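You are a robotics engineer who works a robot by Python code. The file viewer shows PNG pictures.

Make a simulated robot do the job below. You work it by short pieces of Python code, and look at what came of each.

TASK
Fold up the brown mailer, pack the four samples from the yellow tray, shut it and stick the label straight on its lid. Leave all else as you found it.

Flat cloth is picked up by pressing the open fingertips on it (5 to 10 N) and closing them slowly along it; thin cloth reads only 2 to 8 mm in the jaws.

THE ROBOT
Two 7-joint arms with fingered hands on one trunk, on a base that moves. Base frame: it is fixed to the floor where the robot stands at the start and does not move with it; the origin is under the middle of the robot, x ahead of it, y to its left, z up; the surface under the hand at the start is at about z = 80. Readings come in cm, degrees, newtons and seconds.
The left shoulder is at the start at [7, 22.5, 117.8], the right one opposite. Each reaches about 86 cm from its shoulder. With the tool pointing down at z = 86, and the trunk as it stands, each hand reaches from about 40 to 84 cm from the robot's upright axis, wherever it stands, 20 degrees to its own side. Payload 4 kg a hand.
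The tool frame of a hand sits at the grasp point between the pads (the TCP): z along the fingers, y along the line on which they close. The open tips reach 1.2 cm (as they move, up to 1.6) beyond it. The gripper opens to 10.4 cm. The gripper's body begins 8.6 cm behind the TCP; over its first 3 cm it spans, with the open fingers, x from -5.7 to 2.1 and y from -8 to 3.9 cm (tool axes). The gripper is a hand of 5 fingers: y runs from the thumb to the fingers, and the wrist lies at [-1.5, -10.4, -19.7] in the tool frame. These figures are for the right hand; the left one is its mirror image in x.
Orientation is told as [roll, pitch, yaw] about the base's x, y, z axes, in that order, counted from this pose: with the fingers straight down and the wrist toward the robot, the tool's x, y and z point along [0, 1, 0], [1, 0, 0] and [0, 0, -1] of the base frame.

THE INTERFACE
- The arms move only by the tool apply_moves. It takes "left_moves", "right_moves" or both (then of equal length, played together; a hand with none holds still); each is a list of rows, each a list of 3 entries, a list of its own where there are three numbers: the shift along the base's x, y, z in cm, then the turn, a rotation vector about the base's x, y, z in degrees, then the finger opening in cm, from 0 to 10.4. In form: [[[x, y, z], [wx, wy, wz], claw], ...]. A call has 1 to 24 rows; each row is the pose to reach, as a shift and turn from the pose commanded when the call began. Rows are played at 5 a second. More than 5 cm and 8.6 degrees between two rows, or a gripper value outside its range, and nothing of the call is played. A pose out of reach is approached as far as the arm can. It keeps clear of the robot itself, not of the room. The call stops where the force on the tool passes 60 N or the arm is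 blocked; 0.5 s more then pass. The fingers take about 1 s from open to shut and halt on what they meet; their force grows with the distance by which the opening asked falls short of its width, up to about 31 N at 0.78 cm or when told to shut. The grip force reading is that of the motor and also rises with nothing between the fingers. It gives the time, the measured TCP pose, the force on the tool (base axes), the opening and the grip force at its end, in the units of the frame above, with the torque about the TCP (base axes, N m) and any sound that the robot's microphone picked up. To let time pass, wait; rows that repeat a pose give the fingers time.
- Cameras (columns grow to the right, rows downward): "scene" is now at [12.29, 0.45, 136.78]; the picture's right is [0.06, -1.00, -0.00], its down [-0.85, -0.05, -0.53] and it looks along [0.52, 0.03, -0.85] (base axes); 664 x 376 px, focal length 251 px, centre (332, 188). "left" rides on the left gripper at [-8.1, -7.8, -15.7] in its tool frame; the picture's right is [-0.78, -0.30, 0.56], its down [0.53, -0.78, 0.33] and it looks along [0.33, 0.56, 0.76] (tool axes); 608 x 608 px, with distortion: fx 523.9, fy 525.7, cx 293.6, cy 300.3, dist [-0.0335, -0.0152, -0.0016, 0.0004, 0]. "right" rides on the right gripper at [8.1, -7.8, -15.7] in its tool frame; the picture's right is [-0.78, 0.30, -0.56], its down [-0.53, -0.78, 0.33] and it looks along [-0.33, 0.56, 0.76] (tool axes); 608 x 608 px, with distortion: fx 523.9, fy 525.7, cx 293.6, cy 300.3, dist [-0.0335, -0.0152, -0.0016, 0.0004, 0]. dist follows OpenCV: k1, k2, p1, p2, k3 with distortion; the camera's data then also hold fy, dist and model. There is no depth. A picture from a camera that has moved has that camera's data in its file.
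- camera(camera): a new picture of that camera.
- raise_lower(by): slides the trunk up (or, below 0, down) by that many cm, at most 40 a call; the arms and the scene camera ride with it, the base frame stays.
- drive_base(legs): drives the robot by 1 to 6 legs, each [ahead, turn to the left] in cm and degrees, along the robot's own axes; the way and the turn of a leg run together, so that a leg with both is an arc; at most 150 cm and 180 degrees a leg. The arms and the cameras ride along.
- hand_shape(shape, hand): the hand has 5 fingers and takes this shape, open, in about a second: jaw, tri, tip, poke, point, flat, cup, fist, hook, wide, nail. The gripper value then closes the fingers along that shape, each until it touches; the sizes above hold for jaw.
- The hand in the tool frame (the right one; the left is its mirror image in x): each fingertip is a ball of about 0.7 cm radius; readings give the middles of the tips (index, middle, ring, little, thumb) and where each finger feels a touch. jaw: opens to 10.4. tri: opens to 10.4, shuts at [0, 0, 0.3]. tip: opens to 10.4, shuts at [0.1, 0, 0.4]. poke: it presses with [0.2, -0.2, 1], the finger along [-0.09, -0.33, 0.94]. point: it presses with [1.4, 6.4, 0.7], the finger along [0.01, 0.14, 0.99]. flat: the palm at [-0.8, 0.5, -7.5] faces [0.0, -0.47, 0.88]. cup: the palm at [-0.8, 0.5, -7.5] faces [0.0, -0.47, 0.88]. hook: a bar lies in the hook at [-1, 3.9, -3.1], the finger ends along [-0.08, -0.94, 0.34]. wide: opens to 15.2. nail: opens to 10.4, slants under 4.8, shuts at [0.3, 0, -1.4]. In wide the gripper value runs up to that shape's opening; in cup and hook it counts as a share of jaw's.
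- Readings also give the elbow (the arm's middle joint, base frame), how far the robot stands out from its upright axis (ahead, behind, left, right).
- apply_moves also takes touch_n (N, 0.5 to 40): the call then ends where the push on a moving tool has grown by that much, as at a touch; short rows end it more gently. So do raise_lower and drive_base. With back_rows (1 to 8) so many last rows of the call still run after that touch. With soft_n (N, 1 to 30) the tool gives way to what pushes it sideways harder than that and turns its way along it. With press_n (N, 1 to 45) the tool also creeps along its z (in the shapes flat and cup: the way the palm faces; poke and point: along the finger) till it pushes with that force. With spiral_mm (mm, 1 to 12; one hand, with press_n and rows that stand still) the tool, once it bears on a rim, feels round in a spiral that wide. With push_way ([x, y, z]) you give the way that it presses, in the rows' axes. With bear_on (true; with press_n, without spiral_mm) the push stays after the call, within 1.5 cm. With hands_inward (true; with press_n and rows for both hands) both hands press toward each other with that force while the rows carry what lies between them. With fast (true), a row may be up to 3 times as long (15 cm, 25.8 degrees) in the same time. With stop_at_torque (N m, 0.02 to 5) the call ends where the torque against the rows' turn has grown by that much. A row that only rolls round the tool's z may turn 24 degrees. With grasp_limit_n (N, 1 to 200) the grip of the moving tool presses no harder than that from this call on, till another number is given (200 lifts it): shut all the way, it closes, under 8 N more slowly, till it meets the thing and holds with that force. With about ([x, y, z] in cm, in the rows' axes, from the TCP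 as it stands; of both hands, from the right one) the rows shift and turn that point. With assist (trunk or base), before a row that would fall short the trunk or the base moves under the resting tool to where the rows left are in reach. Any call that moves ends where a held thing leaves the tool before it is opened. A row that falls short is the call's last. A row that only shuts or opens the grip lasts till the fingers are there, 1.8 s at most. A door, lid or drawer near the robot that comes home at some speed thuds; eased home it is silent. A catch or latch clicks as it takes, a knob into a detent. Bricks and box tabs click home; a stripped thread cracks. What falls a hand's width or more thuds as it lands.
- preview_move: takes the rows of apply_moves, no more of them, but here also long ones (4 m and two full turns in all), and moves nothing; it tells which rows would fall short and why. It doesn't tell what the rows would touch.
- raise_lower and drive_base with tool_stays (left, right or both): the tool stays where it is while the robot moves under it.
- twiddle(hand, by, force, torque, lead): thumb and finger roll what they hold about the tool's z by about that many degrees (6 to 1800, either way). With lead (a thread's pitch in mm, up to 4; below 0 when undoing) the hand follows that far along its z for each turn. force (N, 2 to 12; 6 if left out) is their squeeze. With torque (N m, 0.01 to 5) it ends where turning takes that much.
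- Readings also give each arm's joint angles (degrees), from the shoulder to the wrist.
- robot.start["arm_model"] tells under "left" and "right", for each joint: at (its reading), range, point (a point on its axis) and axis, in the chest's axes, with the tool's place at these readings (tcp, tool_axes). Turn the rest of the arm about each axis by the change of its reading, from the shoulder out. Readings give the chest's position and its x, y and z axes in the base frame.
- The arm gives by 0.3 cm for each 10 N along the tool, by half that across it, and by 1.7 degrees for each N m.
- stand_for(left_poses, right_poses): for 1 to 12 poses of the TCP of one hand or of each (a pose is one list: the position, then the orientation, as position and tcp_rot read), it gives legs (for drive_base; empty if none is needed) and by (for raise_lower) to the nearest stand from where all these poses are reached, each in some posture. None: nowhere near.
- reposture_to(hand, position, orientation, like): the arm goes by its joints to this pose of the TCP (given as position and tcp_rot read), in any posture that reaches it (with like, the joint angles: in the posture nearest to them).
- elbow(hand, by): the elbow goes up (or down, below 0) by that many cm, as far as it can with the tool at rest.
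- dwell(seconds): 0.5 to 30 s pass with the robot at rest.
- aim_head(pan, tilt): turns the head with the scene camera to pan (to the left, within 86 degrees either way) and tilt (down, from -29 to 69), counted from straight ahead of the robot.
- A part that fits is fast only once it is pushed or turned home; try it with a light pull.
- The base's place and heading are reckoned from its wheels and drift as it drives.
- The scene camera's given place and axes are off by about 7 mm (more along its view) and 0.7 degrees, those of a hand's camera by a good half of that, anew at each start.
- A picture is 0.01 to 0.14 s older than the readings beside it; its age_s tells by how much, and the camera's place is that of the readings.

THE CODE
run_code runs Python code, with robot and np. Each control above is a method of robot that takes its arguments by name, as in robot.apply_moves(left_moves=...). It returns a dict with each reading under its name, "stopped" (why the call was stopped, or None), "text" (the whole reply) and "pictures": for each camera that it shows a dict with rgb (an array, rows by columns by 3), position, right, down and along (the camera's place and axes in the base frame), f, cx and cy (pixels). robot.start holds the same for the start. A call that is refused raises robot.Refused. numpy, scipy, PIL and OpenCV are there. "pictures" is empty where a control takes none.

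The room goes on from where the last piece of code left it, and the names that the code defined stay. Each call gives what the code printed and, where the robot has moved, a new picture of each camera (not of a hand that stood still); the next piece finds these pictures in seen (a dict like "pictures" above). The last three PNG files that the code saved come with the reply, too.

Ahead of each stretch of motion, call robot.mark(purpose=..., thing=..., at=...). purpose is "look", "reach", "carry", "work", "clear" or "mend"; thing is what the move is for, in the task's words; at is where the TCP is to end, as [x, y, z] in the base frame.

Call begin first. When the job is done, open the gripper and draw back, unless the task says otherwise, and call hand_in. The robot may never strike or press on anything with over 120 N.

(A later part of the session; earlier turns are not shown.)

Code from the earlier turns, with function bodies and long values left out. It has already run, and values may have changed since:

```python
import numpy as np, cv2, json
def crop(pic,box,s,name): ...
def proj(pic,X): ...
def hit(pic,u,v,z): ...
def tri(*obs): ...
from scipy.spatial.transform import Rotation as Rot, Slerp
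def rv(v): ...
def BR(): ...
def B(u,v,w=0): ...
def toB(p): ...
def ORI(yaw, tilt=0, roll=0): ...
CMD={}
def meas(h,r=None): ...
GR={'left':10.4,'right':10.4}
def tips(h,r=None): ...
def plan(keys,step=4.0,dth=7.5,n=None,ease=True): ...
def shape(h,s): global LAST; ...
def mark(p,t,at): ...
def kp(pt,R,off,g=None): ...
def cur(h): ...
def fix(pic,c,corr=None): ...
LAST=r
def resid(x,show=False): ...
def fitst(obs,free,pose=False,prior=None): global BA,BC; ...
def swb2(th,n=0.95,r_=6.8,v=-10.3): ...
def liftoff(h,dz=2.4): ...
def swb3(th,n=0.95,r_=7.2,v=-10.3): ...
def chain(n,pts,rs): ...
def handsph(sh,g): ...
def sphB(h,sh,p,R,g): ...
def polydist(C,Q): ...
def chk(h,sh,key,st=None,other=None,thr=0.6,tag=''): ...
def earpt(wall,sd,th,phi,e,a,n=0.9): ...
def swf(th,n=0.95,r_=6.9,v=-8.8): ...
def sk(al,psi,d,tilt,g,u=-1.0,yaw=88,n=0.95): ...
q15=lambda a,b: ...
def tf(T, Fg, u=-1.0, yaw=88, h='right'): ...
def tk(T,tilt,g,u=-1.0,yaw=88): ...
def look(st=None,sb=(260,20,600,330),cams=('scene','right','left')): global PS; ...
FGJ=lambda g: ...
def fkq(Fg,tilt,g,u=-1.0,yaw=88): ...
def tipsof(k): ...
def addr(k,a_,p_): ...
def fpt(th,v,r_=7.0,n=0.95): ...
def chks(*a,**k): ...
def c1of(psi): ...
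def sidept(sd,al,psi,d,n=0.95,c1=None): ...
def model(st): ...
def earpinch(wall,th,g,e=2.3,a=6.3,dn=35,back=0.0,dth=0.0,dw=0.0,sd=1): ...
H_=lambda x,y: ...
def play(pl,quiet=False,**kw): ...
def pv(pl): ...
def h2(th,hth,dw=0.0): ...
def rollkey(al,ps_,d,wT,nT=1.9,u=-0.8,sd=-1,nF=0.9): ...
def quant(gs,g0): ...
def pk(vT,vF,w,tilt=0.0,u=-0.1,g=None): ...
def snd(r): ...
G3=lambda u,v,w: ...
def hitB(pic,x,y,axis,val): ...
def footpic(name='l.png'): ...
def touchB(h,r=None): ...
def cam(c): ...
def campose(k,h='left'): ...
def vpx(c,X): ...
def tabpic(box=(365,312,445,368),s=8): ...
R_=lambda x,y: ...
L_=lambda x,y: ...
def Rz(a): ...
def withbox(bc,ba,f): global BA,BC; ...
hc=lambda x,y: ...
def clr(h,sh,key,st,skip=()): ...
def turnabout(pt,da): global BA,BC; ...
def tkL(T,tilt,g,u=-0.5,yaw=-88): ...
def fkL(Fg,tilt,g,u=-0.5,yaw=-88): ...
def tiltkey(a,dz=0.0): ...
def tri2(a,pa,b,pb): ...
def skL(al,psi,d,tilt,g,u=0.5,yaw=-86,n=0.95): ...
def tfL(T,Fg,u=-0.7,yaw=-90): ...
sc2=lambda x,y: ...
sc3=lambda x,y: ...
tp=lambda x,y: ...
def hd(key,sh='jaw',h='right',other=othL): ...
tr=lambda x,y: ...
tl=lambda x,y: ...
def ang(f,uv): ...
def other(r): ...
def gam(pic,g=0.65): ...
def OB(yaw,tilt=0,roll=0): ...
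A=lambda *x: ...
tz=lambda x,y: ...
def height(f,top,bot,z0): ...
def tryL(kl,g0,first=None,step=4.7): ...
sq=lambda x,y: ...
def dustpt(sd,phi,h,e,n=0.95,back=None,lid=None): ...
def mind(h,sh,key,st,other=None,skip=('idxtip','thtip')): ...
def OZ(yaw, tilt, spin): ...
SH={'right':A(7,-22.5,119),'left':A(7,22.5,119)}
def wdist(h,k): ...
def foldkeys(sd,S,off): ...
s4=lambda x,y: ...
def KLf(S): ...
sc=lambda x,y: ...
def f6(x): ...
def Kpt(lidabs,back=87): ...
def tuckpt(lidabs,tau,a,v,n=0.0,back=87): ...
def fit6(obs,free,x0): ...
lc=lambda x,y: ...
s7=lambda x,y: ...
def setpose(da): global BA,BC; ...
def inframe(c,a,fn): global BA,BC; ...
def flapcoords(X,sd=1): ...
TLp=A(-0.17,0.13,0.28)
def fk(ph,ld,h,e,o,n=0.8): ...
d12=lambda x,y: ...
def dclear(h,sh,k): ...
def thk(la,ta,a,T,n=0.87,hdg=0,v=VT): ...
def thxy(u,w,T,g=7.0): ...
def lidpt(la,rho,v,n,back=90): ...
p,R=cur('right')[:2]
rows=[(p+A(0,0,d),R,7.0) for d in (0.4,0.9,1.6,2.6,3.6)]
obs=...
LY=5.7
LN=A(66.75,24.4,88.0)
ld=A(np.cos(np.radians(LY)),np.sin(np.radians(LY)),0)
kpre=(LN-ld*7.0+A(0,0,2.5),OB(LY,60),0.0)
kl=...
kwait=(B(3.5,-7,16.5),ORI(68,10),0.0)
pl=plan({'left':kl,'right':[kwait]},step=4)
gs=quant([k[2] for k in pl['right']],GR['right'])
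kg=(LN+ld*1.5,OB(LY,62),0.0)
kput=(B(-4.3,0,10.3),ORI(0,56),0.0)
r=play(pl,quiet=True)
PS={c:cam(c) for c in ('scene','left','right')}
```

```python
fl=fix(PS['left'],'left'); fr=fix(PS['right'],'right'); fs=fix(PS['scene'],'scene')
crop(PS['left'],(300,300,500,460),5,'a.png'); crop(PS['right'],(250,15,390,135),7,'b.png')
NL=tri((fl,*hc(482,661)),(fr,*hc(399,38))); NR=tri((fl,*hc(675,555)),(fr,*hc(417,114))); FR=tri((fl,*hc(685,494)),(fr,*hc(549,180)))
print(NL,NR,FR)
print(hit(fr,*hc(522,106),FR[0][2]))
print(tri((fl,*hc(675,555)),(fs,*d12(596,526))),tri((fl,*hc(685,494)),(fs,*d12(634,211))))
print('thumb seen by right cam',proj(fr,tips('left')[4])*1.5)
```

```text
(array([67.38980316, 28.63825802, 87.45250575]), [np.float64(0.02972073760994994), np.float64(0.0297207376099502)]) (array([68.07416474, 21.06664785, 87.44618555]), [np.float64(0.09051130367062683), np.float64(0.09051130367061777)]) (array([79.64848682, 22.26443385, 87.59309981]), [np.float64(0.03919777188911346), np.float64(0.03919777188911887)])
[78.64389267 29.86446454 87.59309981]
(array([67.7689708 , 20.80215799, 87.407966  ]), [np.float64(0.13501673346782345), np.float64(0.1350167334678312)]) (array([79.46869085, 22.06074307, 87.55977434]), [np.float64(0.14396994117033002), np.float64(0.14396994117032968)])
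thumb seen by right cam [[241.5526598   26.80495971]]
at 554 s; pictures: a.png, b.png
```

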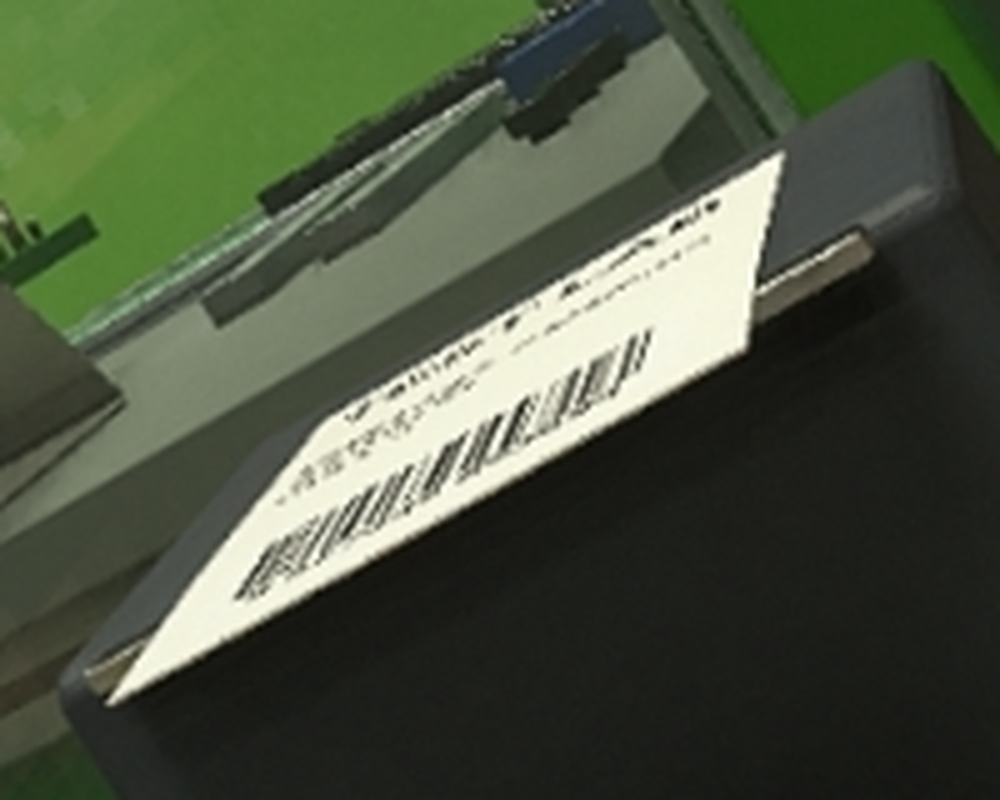

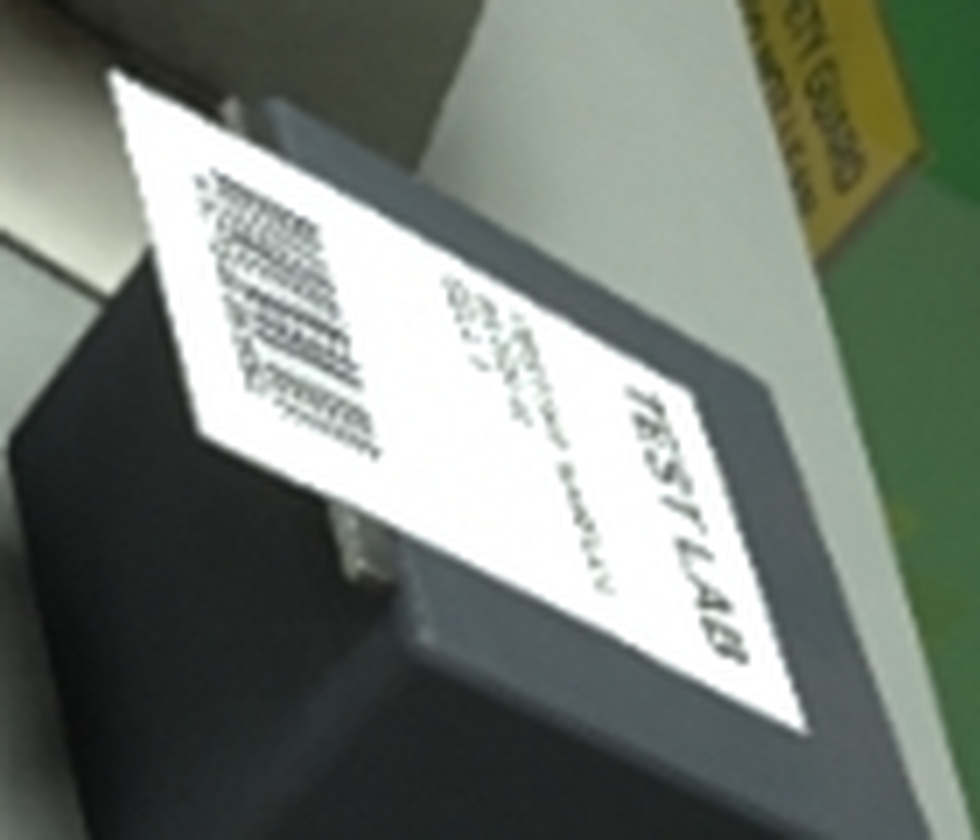

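```python
print(LAST['left_elbow'],LAST['chest position'] if 'chest position' in LAST else [k for k in LAST.keys()])
LY=5.5; LN=A(67.6,24.8,87.45); ld=A(np.cos(np.radians(LY)),np.sin(np.radians(LY)),0)
for T in (58,60,62,65):
    R=OB(LY,T); p=LN+ld*1.3+A(0,0,0.15); w=p+R@A(1.5,-10.4,-19.7); print(T,w.round(1),round(wdist('left',(p,R)),1))
p,R=meas('left')[:2]; w=p+R@A(1.5,-10.4,-19.7); e=np.array(LAST['left_elbow']); print(w,np.linalg.norm(w-e),np.linalg.norm(e-SH['left']))
R=OB(LY,61); pg=LN+ld*1.3+A(0,0,0.15)
rr=robot.preview_move(left_moves=[[list(pg-p),list(np.degrees(Rot.from_matrix(R@meas('left')[1].T).as_rotvec())),2.5]]); print(rr['text'])
```

```text
[7.76, 31.62, 87.36] [0.02, -0.05, 119.19]
58 [46.6 24.3 89.2] 49.6
60 [46.6 24.3 88.4] 50.0
62 [46.6 24.3 87.7] 50.5
65 [46.6 24.3 86.5] 51.3
[37.39640809 22.88070074 91.27694848] 31.145377208322387 32.93693367634577
every row is in reach
left fingertips at the last pose, as now bent (base frame): [[71.9, 24.4, 92.4], [71.8, 26.1, 92.4], [63.4, 27.0, 89.8], [62.7, 28.0, 89.9], [66.1, 24.7, 82.6]]
at 554 s; pictures: scene
```

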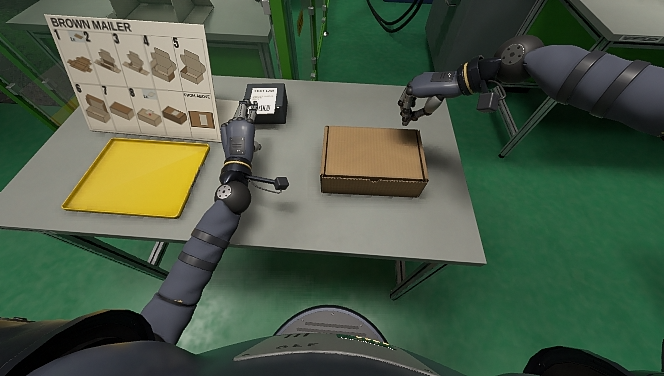

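```python
Rg=OB(LY,63.5); pg=LN+ld*1.35+A(0,0,0.12)
keys=[(pg-ld*4.0+A(0,0,0.7),OB(LY,62),5.0),(pg-ld*1.5+A(0,0,0.1),Rg,3.4),(pg,Rg,2.8)]
pl=plan({'left':keys},step=2.2)
gs=quant([k[2] for k in pl['left']],GR['left']); pl['left']=[(k[0],k[1],g) for k,g in zip(pl['left'],gs)]
OBST=[np.array([[67.5,21,87.4],[79.6,29.8,87.5]]),np.array([[70.5,19,80],[82.2,32,87.4]])]
for k in pl['left']: print(k[0].round(1),round(k[2],1),dclear('left','tri',k),mind('left','tri',k,{},skip=()))
if pv(pl):
    mark('reach','label',pg)
    r=play(pl,quiet=True); other(r)
    print(r['stopped'],[l for l in r['text'].split('\n') if l.startswith('left') and ('_ft_f' in l or 'touch' in l or 'elbow' in l or 'tips' in l or 'posit' in l)],tips('left')[[0,1,4]].round(2))
    PS={c:cam(c) for c in ('scene','left','right')}
    crop(PS['left'],(150,200,550,560),2.5,'l.png'); crop(PS['right'],(190,0,400,140),5,'r.png')
```

```text
[60.6 23.9 89.9] 9.5 (7.4, 'idxtip') (4.41, 'table')
[62.3 24.2 89.2] 7.6 (5.4, 'idxtip') (4.42, 'table')
[64.2 24.4 88.5] 5.8 (3.6, 'idxtip') (3.9, 'table')
[66.  24.7 88. ] 4.3 (2.2, 'midtip') (2.96, 'table')
[68.  24.8 87.6] 3.2 (1.2, 'th') (2.3, 'table')
[68.9 24.9 87.6] 2.8 (0.6, 'th') (2.25, 'table')
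6 rows; every row is in reach
OTHER: []
None ['left_position: [68.75, 24.95, 87.55]', 'left_ft_force: [0.8, 0.3, 0.6]', 'left_fingertips: [[-0.88, 2.17, 0.37], [0.95, 2.07, 0.49], [2.51, -0.73, -5.5], [3.58, -0.78, -6.21], [0.01, -2.12, 0.28]]', 'left_elbow: [16.06, 30.94, 88.25]'] [[70.14 24.2  89.32]
 [70.03 26.03 89.17]
 [68.04 24.89 85.53]]
at 557 s; pictures: scene, left, l.png, r.png
```

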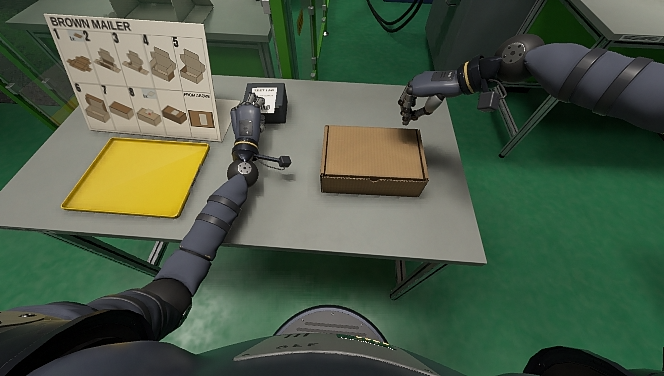

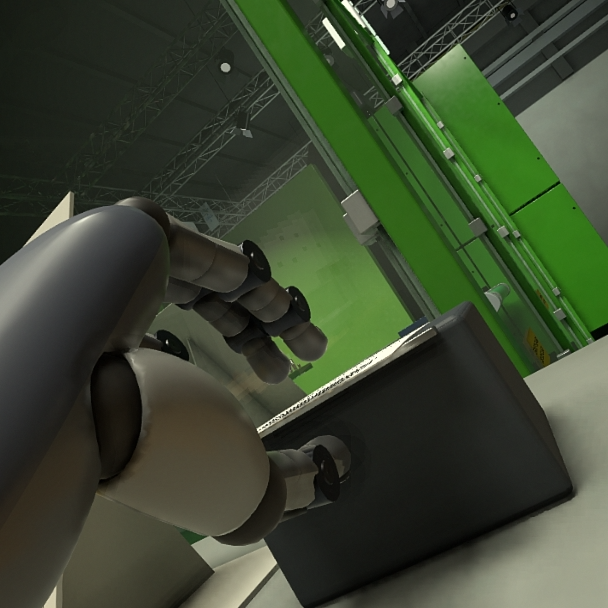

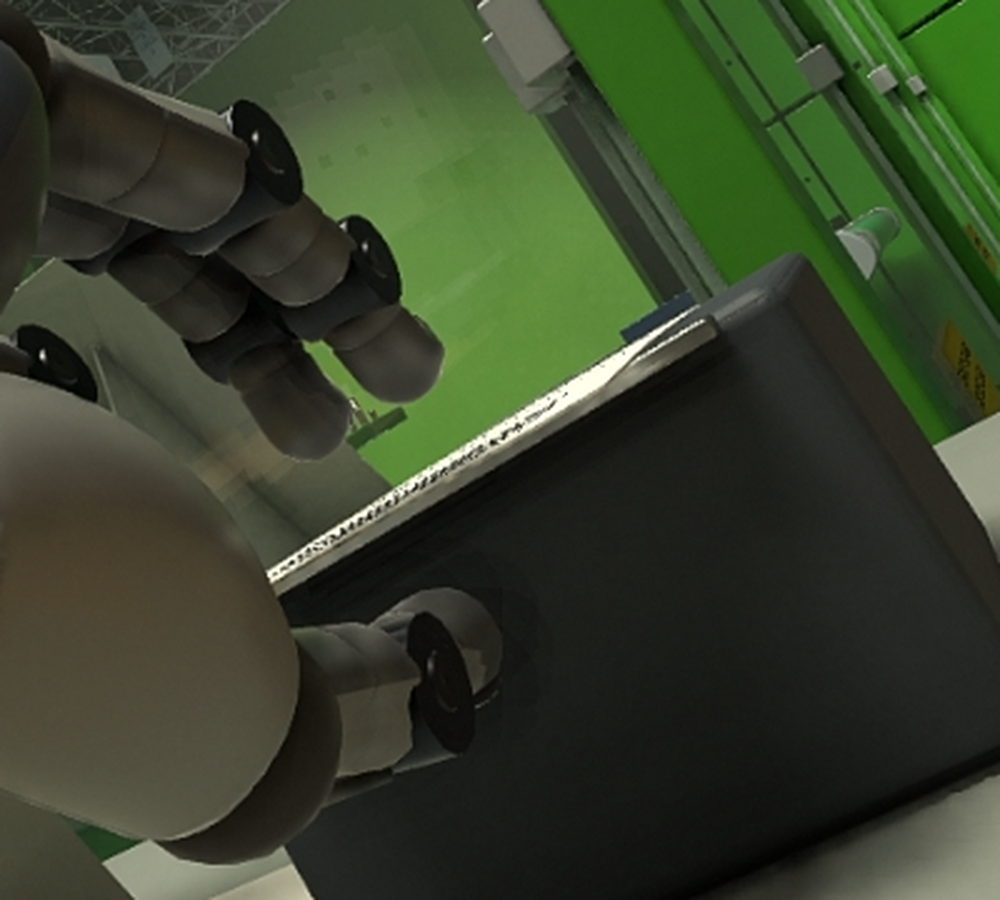

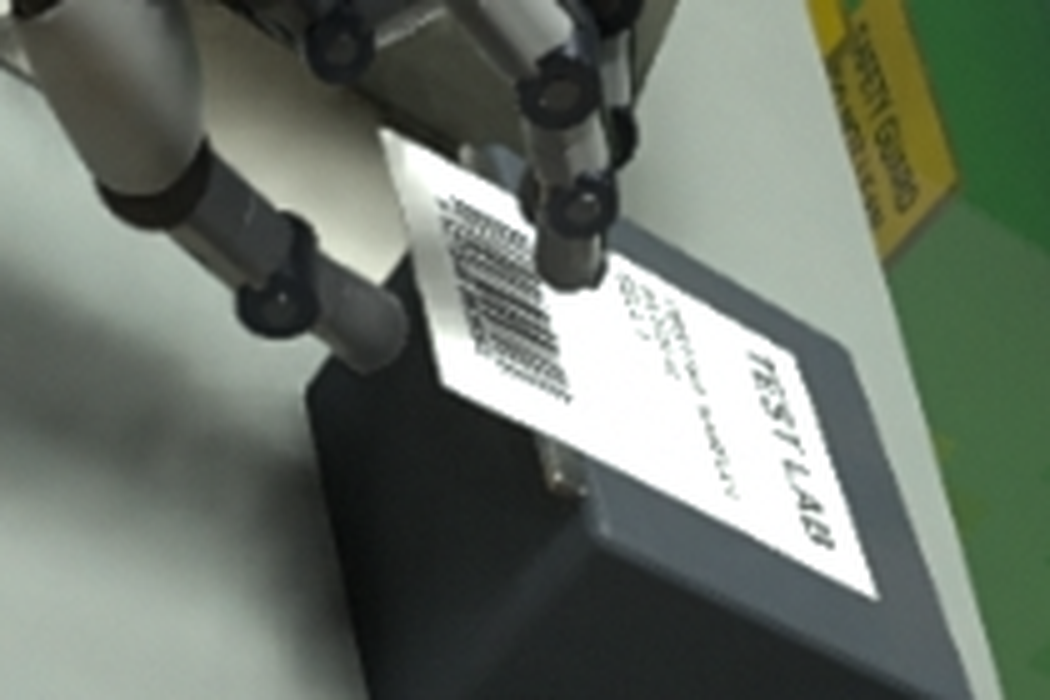

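```python
p,R=cur('left')[:2]
rows=[(p+ld*0.25,R,1.2),(p+ld*0.3,R,0.0),(p+ld*0.3,R,0.0)]
r=play({'left':rows},quiet=True,grasp_limit_n=10); other(r)
print(r['stopped'],[l for l in r['text'].split('\n') if l.startswith('left') and ('_ft_' in l or 'touch' in l or 'gripper' in l or 'tips' in l or 'posit' in l)],tips('left')[[0,1,4]].round(2))
PS={c:cam(c) for c in ('scene','left','right')}
crop(PS['left'],(150,200,550,560),2.5,'l.png'); crop(PS['right'],(190,0,400,140),5,'r.png')
```

```text
OTHER: []
None ['left_position: [69.11, 24.94, 87.87]', 'left_ft_force: [1.0, 1.1, 3.5]', 'left_ft_torque: [-0.07, -0.05, 0.0]', 'left_gripper_width: 0.0', 'left_gripper_force: 10.1', 'left_fingertips: [[-0.85, 0.61, 0.48], [0.94, 0.64, 0.3], [2.4, -0.73, -5.74], [3.61, -0.81, -6.43], [0.01, -0.69, 0.33]]', 'left_touch: [[-0.87, 0.12, 0.73], [0.77, 0.04, 0.59], -, -, [0.0, -0.33, -0.38]]'] [[69.89 24.16 88.2 ]
 [69.57 25.93 88.31]
 [69.1  24.95 87.11]]
at 558 s; pictures: scene, left, l.png, r.png
```

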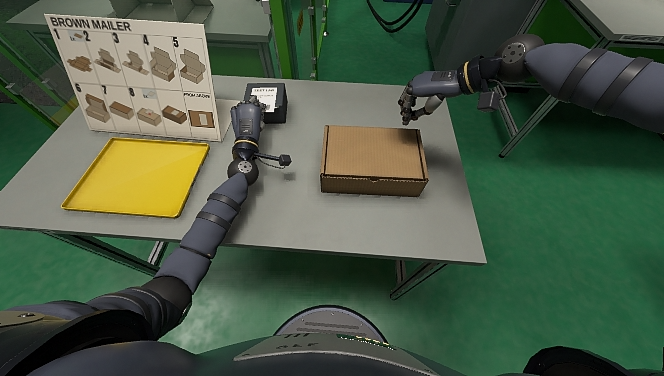

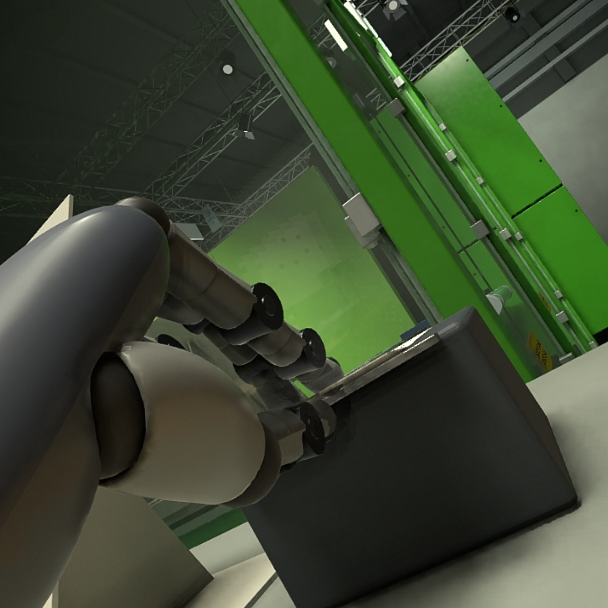

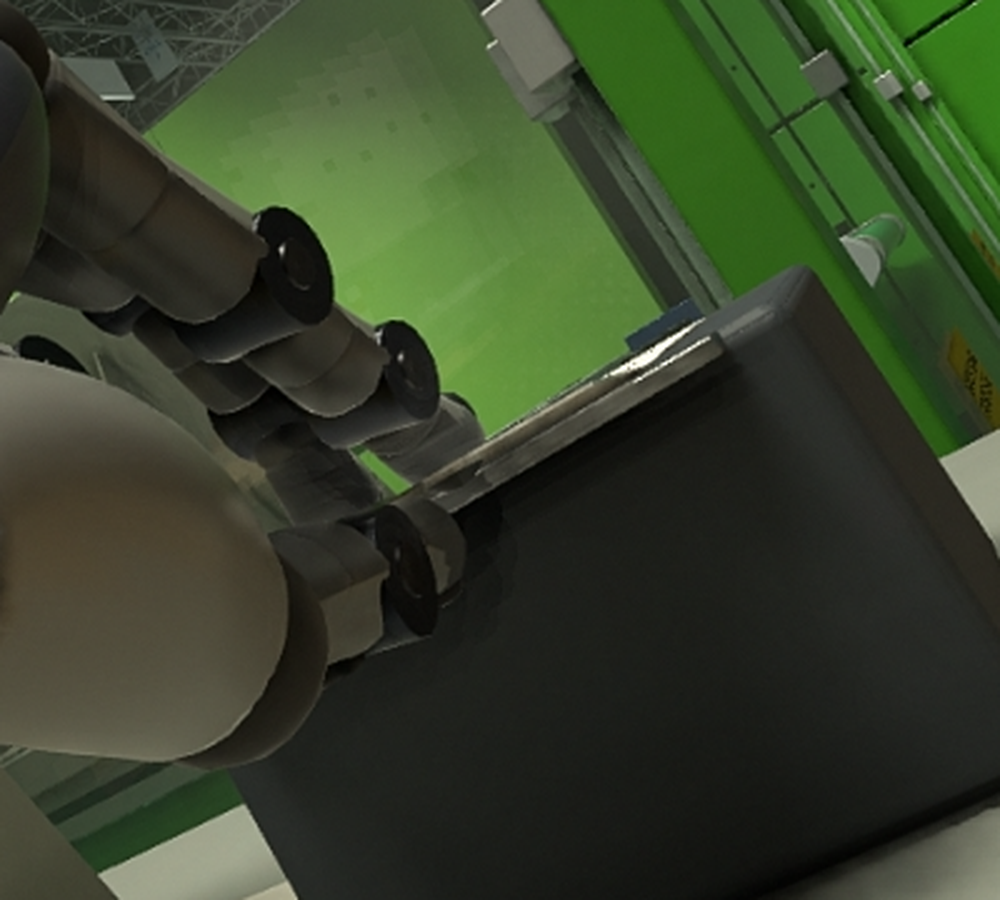

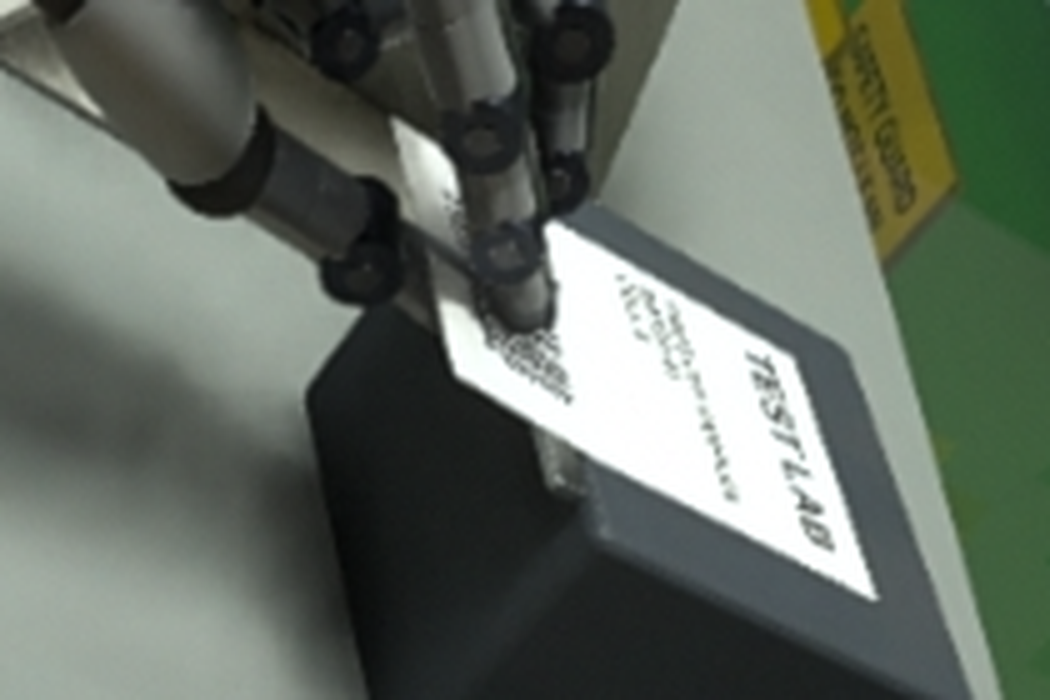

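```python
p,R=cur('left')[:2]
rows=[(p+A(0,0,h)-ld*b,OB(LY,T),0.0) for h,b,T in [(0.8,0.0,64.5),(1.5,0.0,66),(2.3,0.1,68),(3.2,0.3,70.5),(4.2,0.7,73),(5.2,1.3,75)]]
pl={'left':rows}
if pv(pl):
    mark('carry','label',B(-4.3,0,10.3))
    r=play(pl,quiet=True,touch_n=12); other(r)
    print(r['stopped'],[l for l in r['text'].split('\n') if l.startswith('left') and ('_ft_' in l or 'touch' in l or 'gripper' in l or 'tips' in l or 'posit' in l)])
    PS={c:cam(c) for c in ('scene','left','right')}
    crop(PS['left'],(150,200,608,608),2.2,'l.png'); crop(PS['right'],(190,0,400,140),5,'r.png')
```

```text
6 rows; every row is in reach
OTHER: []
None ['left_position: [67.79, 24.91, 92.82]', 'left_ft_force: [-0.8, -0.3, 0.6]', 'left_ft_torque: [-0.03, 0.03, -0.01]', 'left_gripper_width: 0.0', 'left_gripper_force: 9.9', 'left_fingertips: [[-0.89, 0.26, 0.38], [0.94, 0.64, 0.3], [2.52, -0.38, -6.53], [3.72, -0.45, -7.09], [0.02, -0.6, 0.12]]', 'left_touch: [[-0.8, -0.06, 0.4], [0.97, 0.15, 0.21], -, -, [-0.03, -0.13, 0.29]]']
at 561 s; pictures: scene, left, l.png, r.png
```

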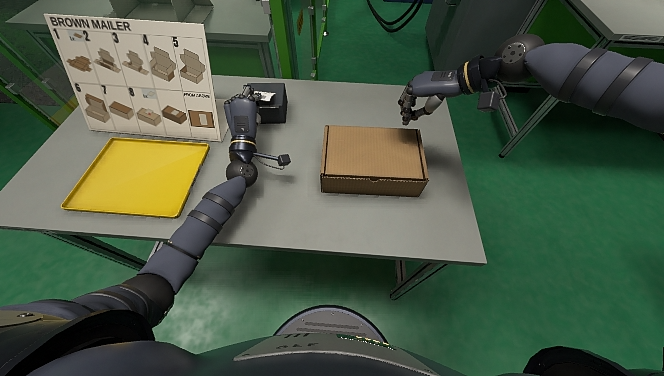

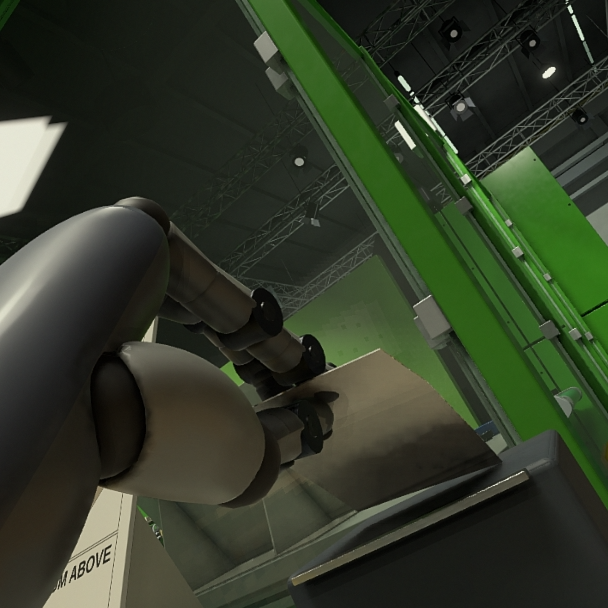

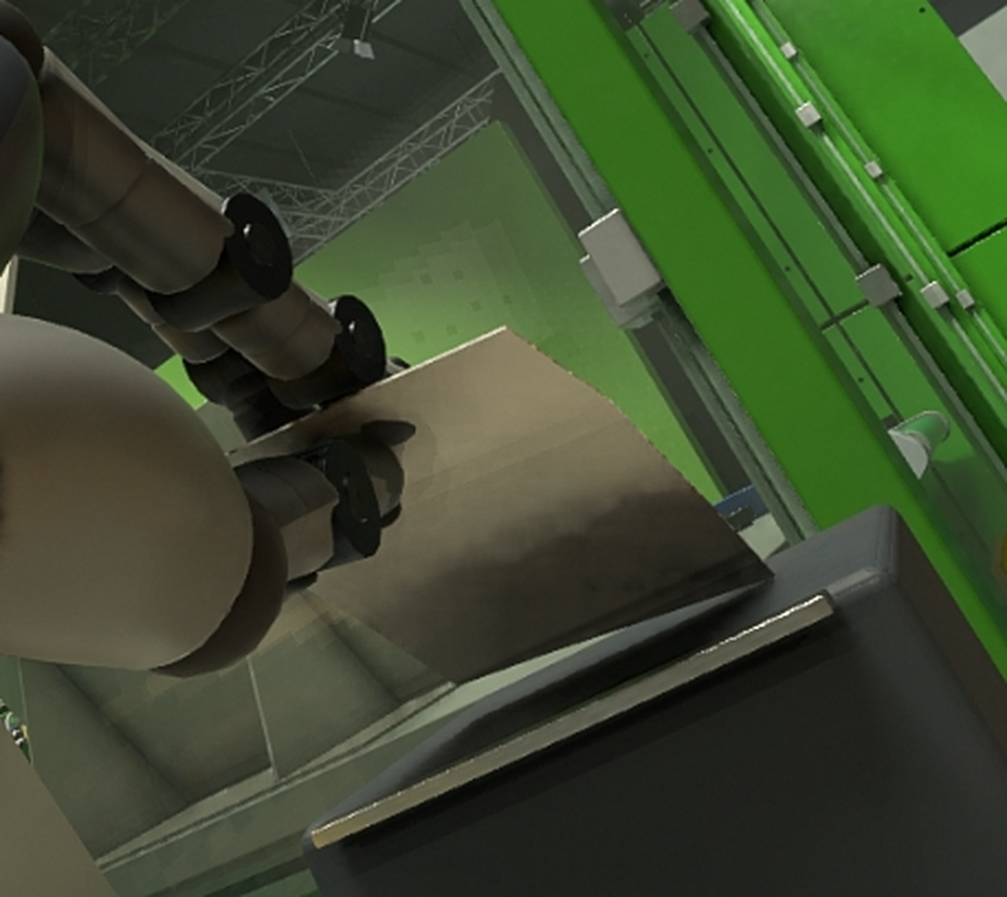

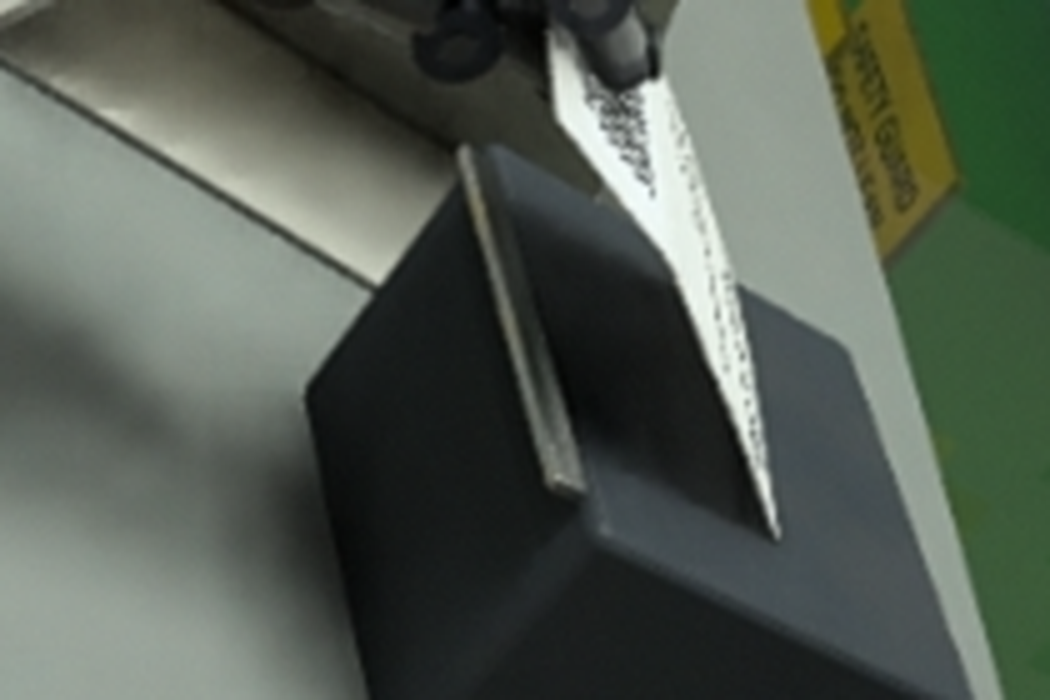

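```python
kh=(B(-3.0,0,17.6),ORI(0,74),0.0)
keys=[(A(65.5,23,97),OB(5,77),0.0),(A(57.5,9,99),OB(3,77),0.0),kh]
pl=plan({'left':keys},step=3.6)
rk=('jaw',)+tuple(meas('right')[:2])+(0.0,)
print([(hd(k,'tri','left',rk)[0],mind('left','tri',k,{},skip=())[0]) for k in pl['left']])
if pv(pl):
    r=play(pl,quiet=True); other(r)
    print(r['stopped'],[l for l in r['text'].split('\n') if l.startswith('left') and ('_ft_' in l or 'touch' in l or 'gripper' in l or 'tips' in l or 'posit' in l or 'joint an' in l or 'elbow' in l)])
    PS={c:cam(c) for c in ('scene','left','right')}
    crop(PS['left'],(0,0,608,608),1.5,'l.png'); crop(PS['right'],(0,0,608,608),1.5,'r.png'); crop(PS['scene'],(300,100,450,220),7,'s.png')
```

```text
[(26.8, 4.37), (25.6, 6.24), (24.1, 4.7), (22.6, 3.99), (21.3, 4.58), (20.3, 5.78), (18.0, 5.94), (15.2, 6.23), (12.3, 7.12), (9.5, 7.86), (7.1, 7.27), (6.2, 6.95)]
12 rows; every row is in reach
OTHER: []
None ['left_position: [52.0, -7.46, 97.93]', 'left_ft_force: [-0.1, -0.4, 0.0]', 'left_ft_torque: [-0.02, 0.0, 0.0]', 'left_gripper_width: 0.0', 'left_gripper_force: 10.3', 'left_fingertips: [[-0.89, 0.26, 0.38], [0.94, 0.64, 0.3], [2.52, -0.38, -6.53], [3.72, -0.45, -7.09], [0.02, -0.6, 0.12]]', 'left_touch: [[-0.76, -0.04, 0.37], [0.96, 0.11, 0.28], -, -, [-0.13, -0.08, 0.27]]', 'left_joint angles: [11.3, -1.7, -57.6, 97.9, -96.4, -57.3, 84.8]', 'left_elbow: [14.13, 19.74, 86.86]']
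at 564 s; pictures: scene, left, l.png, r.png, s.png
```

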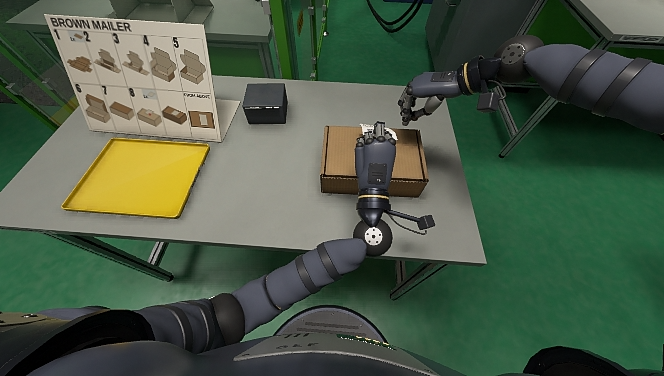

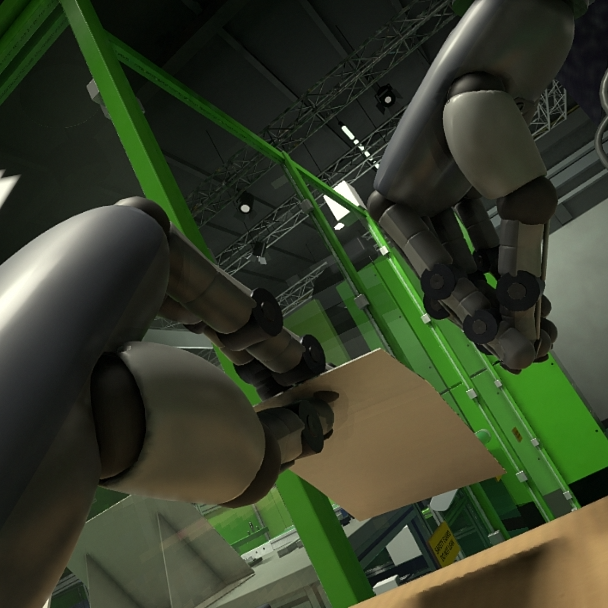

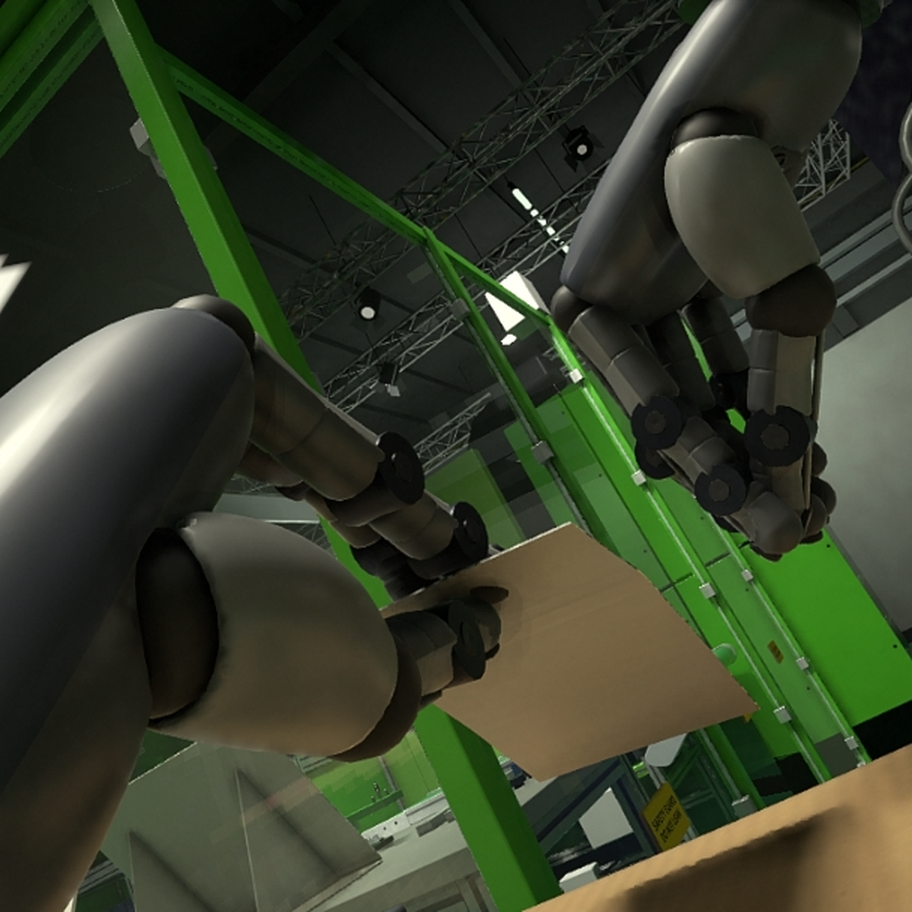

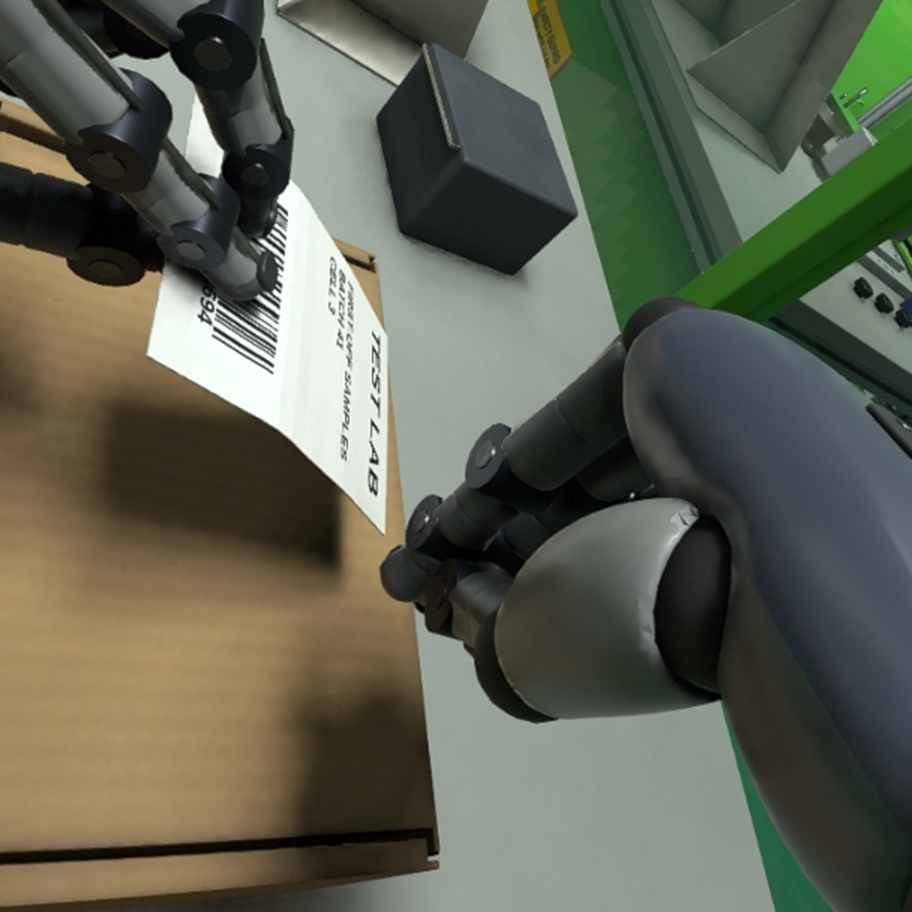

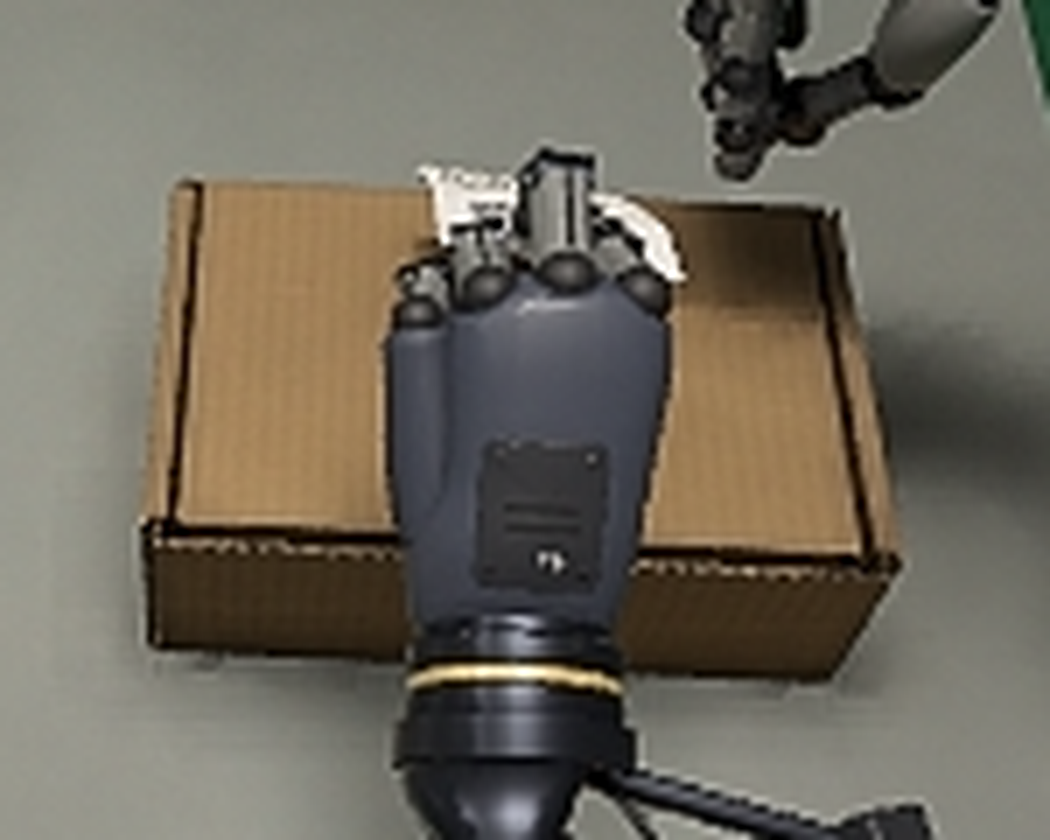

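```python
fl=fix(PS['left'],'left'); fr=fix(PS['right'],'right'); fs=fix(PS['scene'],'scene')
P={}
for n_,a,b in [('NR',(570,523),(147,355)),('KR',(645,573),(277,429)),('FR',(759,709),(385,534)),('FL',(537,782),(387,336))]:
    X,e=tri((fl,*hc(*a)),(fr,*hc(*b))); P[n_]=toB(X); print(n_,P[n_].round(2),np.round(e,2))
print('len',np.linalg.norm(P['KR']-P['NR']).round(2),np.linalg.norm(P['FR']-P['KR']).round(2),'width',np.linalg.norm(P['FL']-P['FR']).round(2))
e=P['FL']-P['FR']; print('far edge: yaw',np.degrees(np.arctan2(-e[0],e[1])).round(1),'roll',np.degrees(np.arcsin(e[2]/np.linalg.norm(e))).round(1))
for q in [(433,828),(372,270),(0,852),(0,131),(200,841),(410,590)]: print(q,toB(hit(fr,*hc(*q),88.55)).round(2))
s7=lambda x,y:(300+x/7,100+y/7)
for q in [(203,184),(825,212),(178,519),(864,556)]: print(q,toB(hit(fs,*s7(*q),88.5)).round(2))
print('tips',toB(tips('left')[[0,1,4]]).round(2))
```

```text
NR [-4.44 -3.74 17.66] [0.15 0.15]
KR [-0.86 -3.78 16.34] [0.17 0.17]
FR [ 5.29 -3.43 11.77] [0.12 0.12]
FL [ 5.49  4.13 12.66] [0.12 0.12]
len 3.81 7.67 width 7.62
far edge: yaw -1.5 roll 6.8
(433, 828) [  8.52 -11.83   8.55]
(372, 270) [ 8.1  12.1   8.55]
(0, 852) [ -4.27 -11.91   8.55]
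(0, 131) [-7.78 11.35  8.55]
(200, 841) [  0.67 -11.84   8.55]
(410, 590) [ 8.53 -3.65  8.55]
(203, 184) [ 7.89 11.68  8.5 ]
(825, 212) [  7.97 -12.56   8.5 ]
(178, 519) [-8.15 11.53  8.5 ]
(864, 556) [ -8.21 -11.89   8.5 ]
tips [[-2.8  -0.96 18.07]
 [-2.76  0.87 18.46]
 [-3.28 -0.04 17.32]]
at 564 s; pictures: none, as the robot has not moved
```

```python
pm,Rm=meas('left')[:2]; pc_,Rc_=cur('left')[:2]
Q=B(-2.92,0.01,17.58); QO=Rm.T@(Q-pm); print(QO.round(2),(pc_-pm).round(2))
DY,DR=2.4,-6.8
def RLab(T,dy=None,dr=None): return BR()@rv([0,0,DY if dy is None else dy])@rv([0,-(T-74),0])@rv([DR if dr is None else dr,0,0])@BR().T@Rc_
errL=pc_-pm
def labk(u,w,T,v=-0.1,g=0.0): 
    k=kp(B(u,v,w),RLab(T),QO,g); return (k[0]+errL*0.5,k[1],g)
pl=plan({'left':[labk(-2.2,15.1,70)]},step=1.0,dth=3,ease=False)
fin=[labk(-2.2,14.3,70),labk(-3.25,12.4,62),labk(-3.5,11.05,56),labk(-3.47,10.4,52)]
pv({'left':pl['left']+fin})
print([mind('left','tri',k,{},skip=()) for k in fin])
r=play(pl,quiet=True); other(r)
PS={c:cam(c) for c in ('scene','left','right')}
crop(PS['left'],(200,250,608,608),2.4,'l.png'); crop(PS['right'],(0,100,330,430),3,'r.png')
```

```text
[ 0.08 -0.25  0.4 ] [0. 0. 0.]
7 rows; every row is in reach
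[(4.51, 'front/th'), (3.06, 'lid/thtip'), (1.75, 'lid/thtip'), (1.13, 'lid/thtip')]
OTHER: []
at 565 s; pictures: scene, left, l.png, r.png
```

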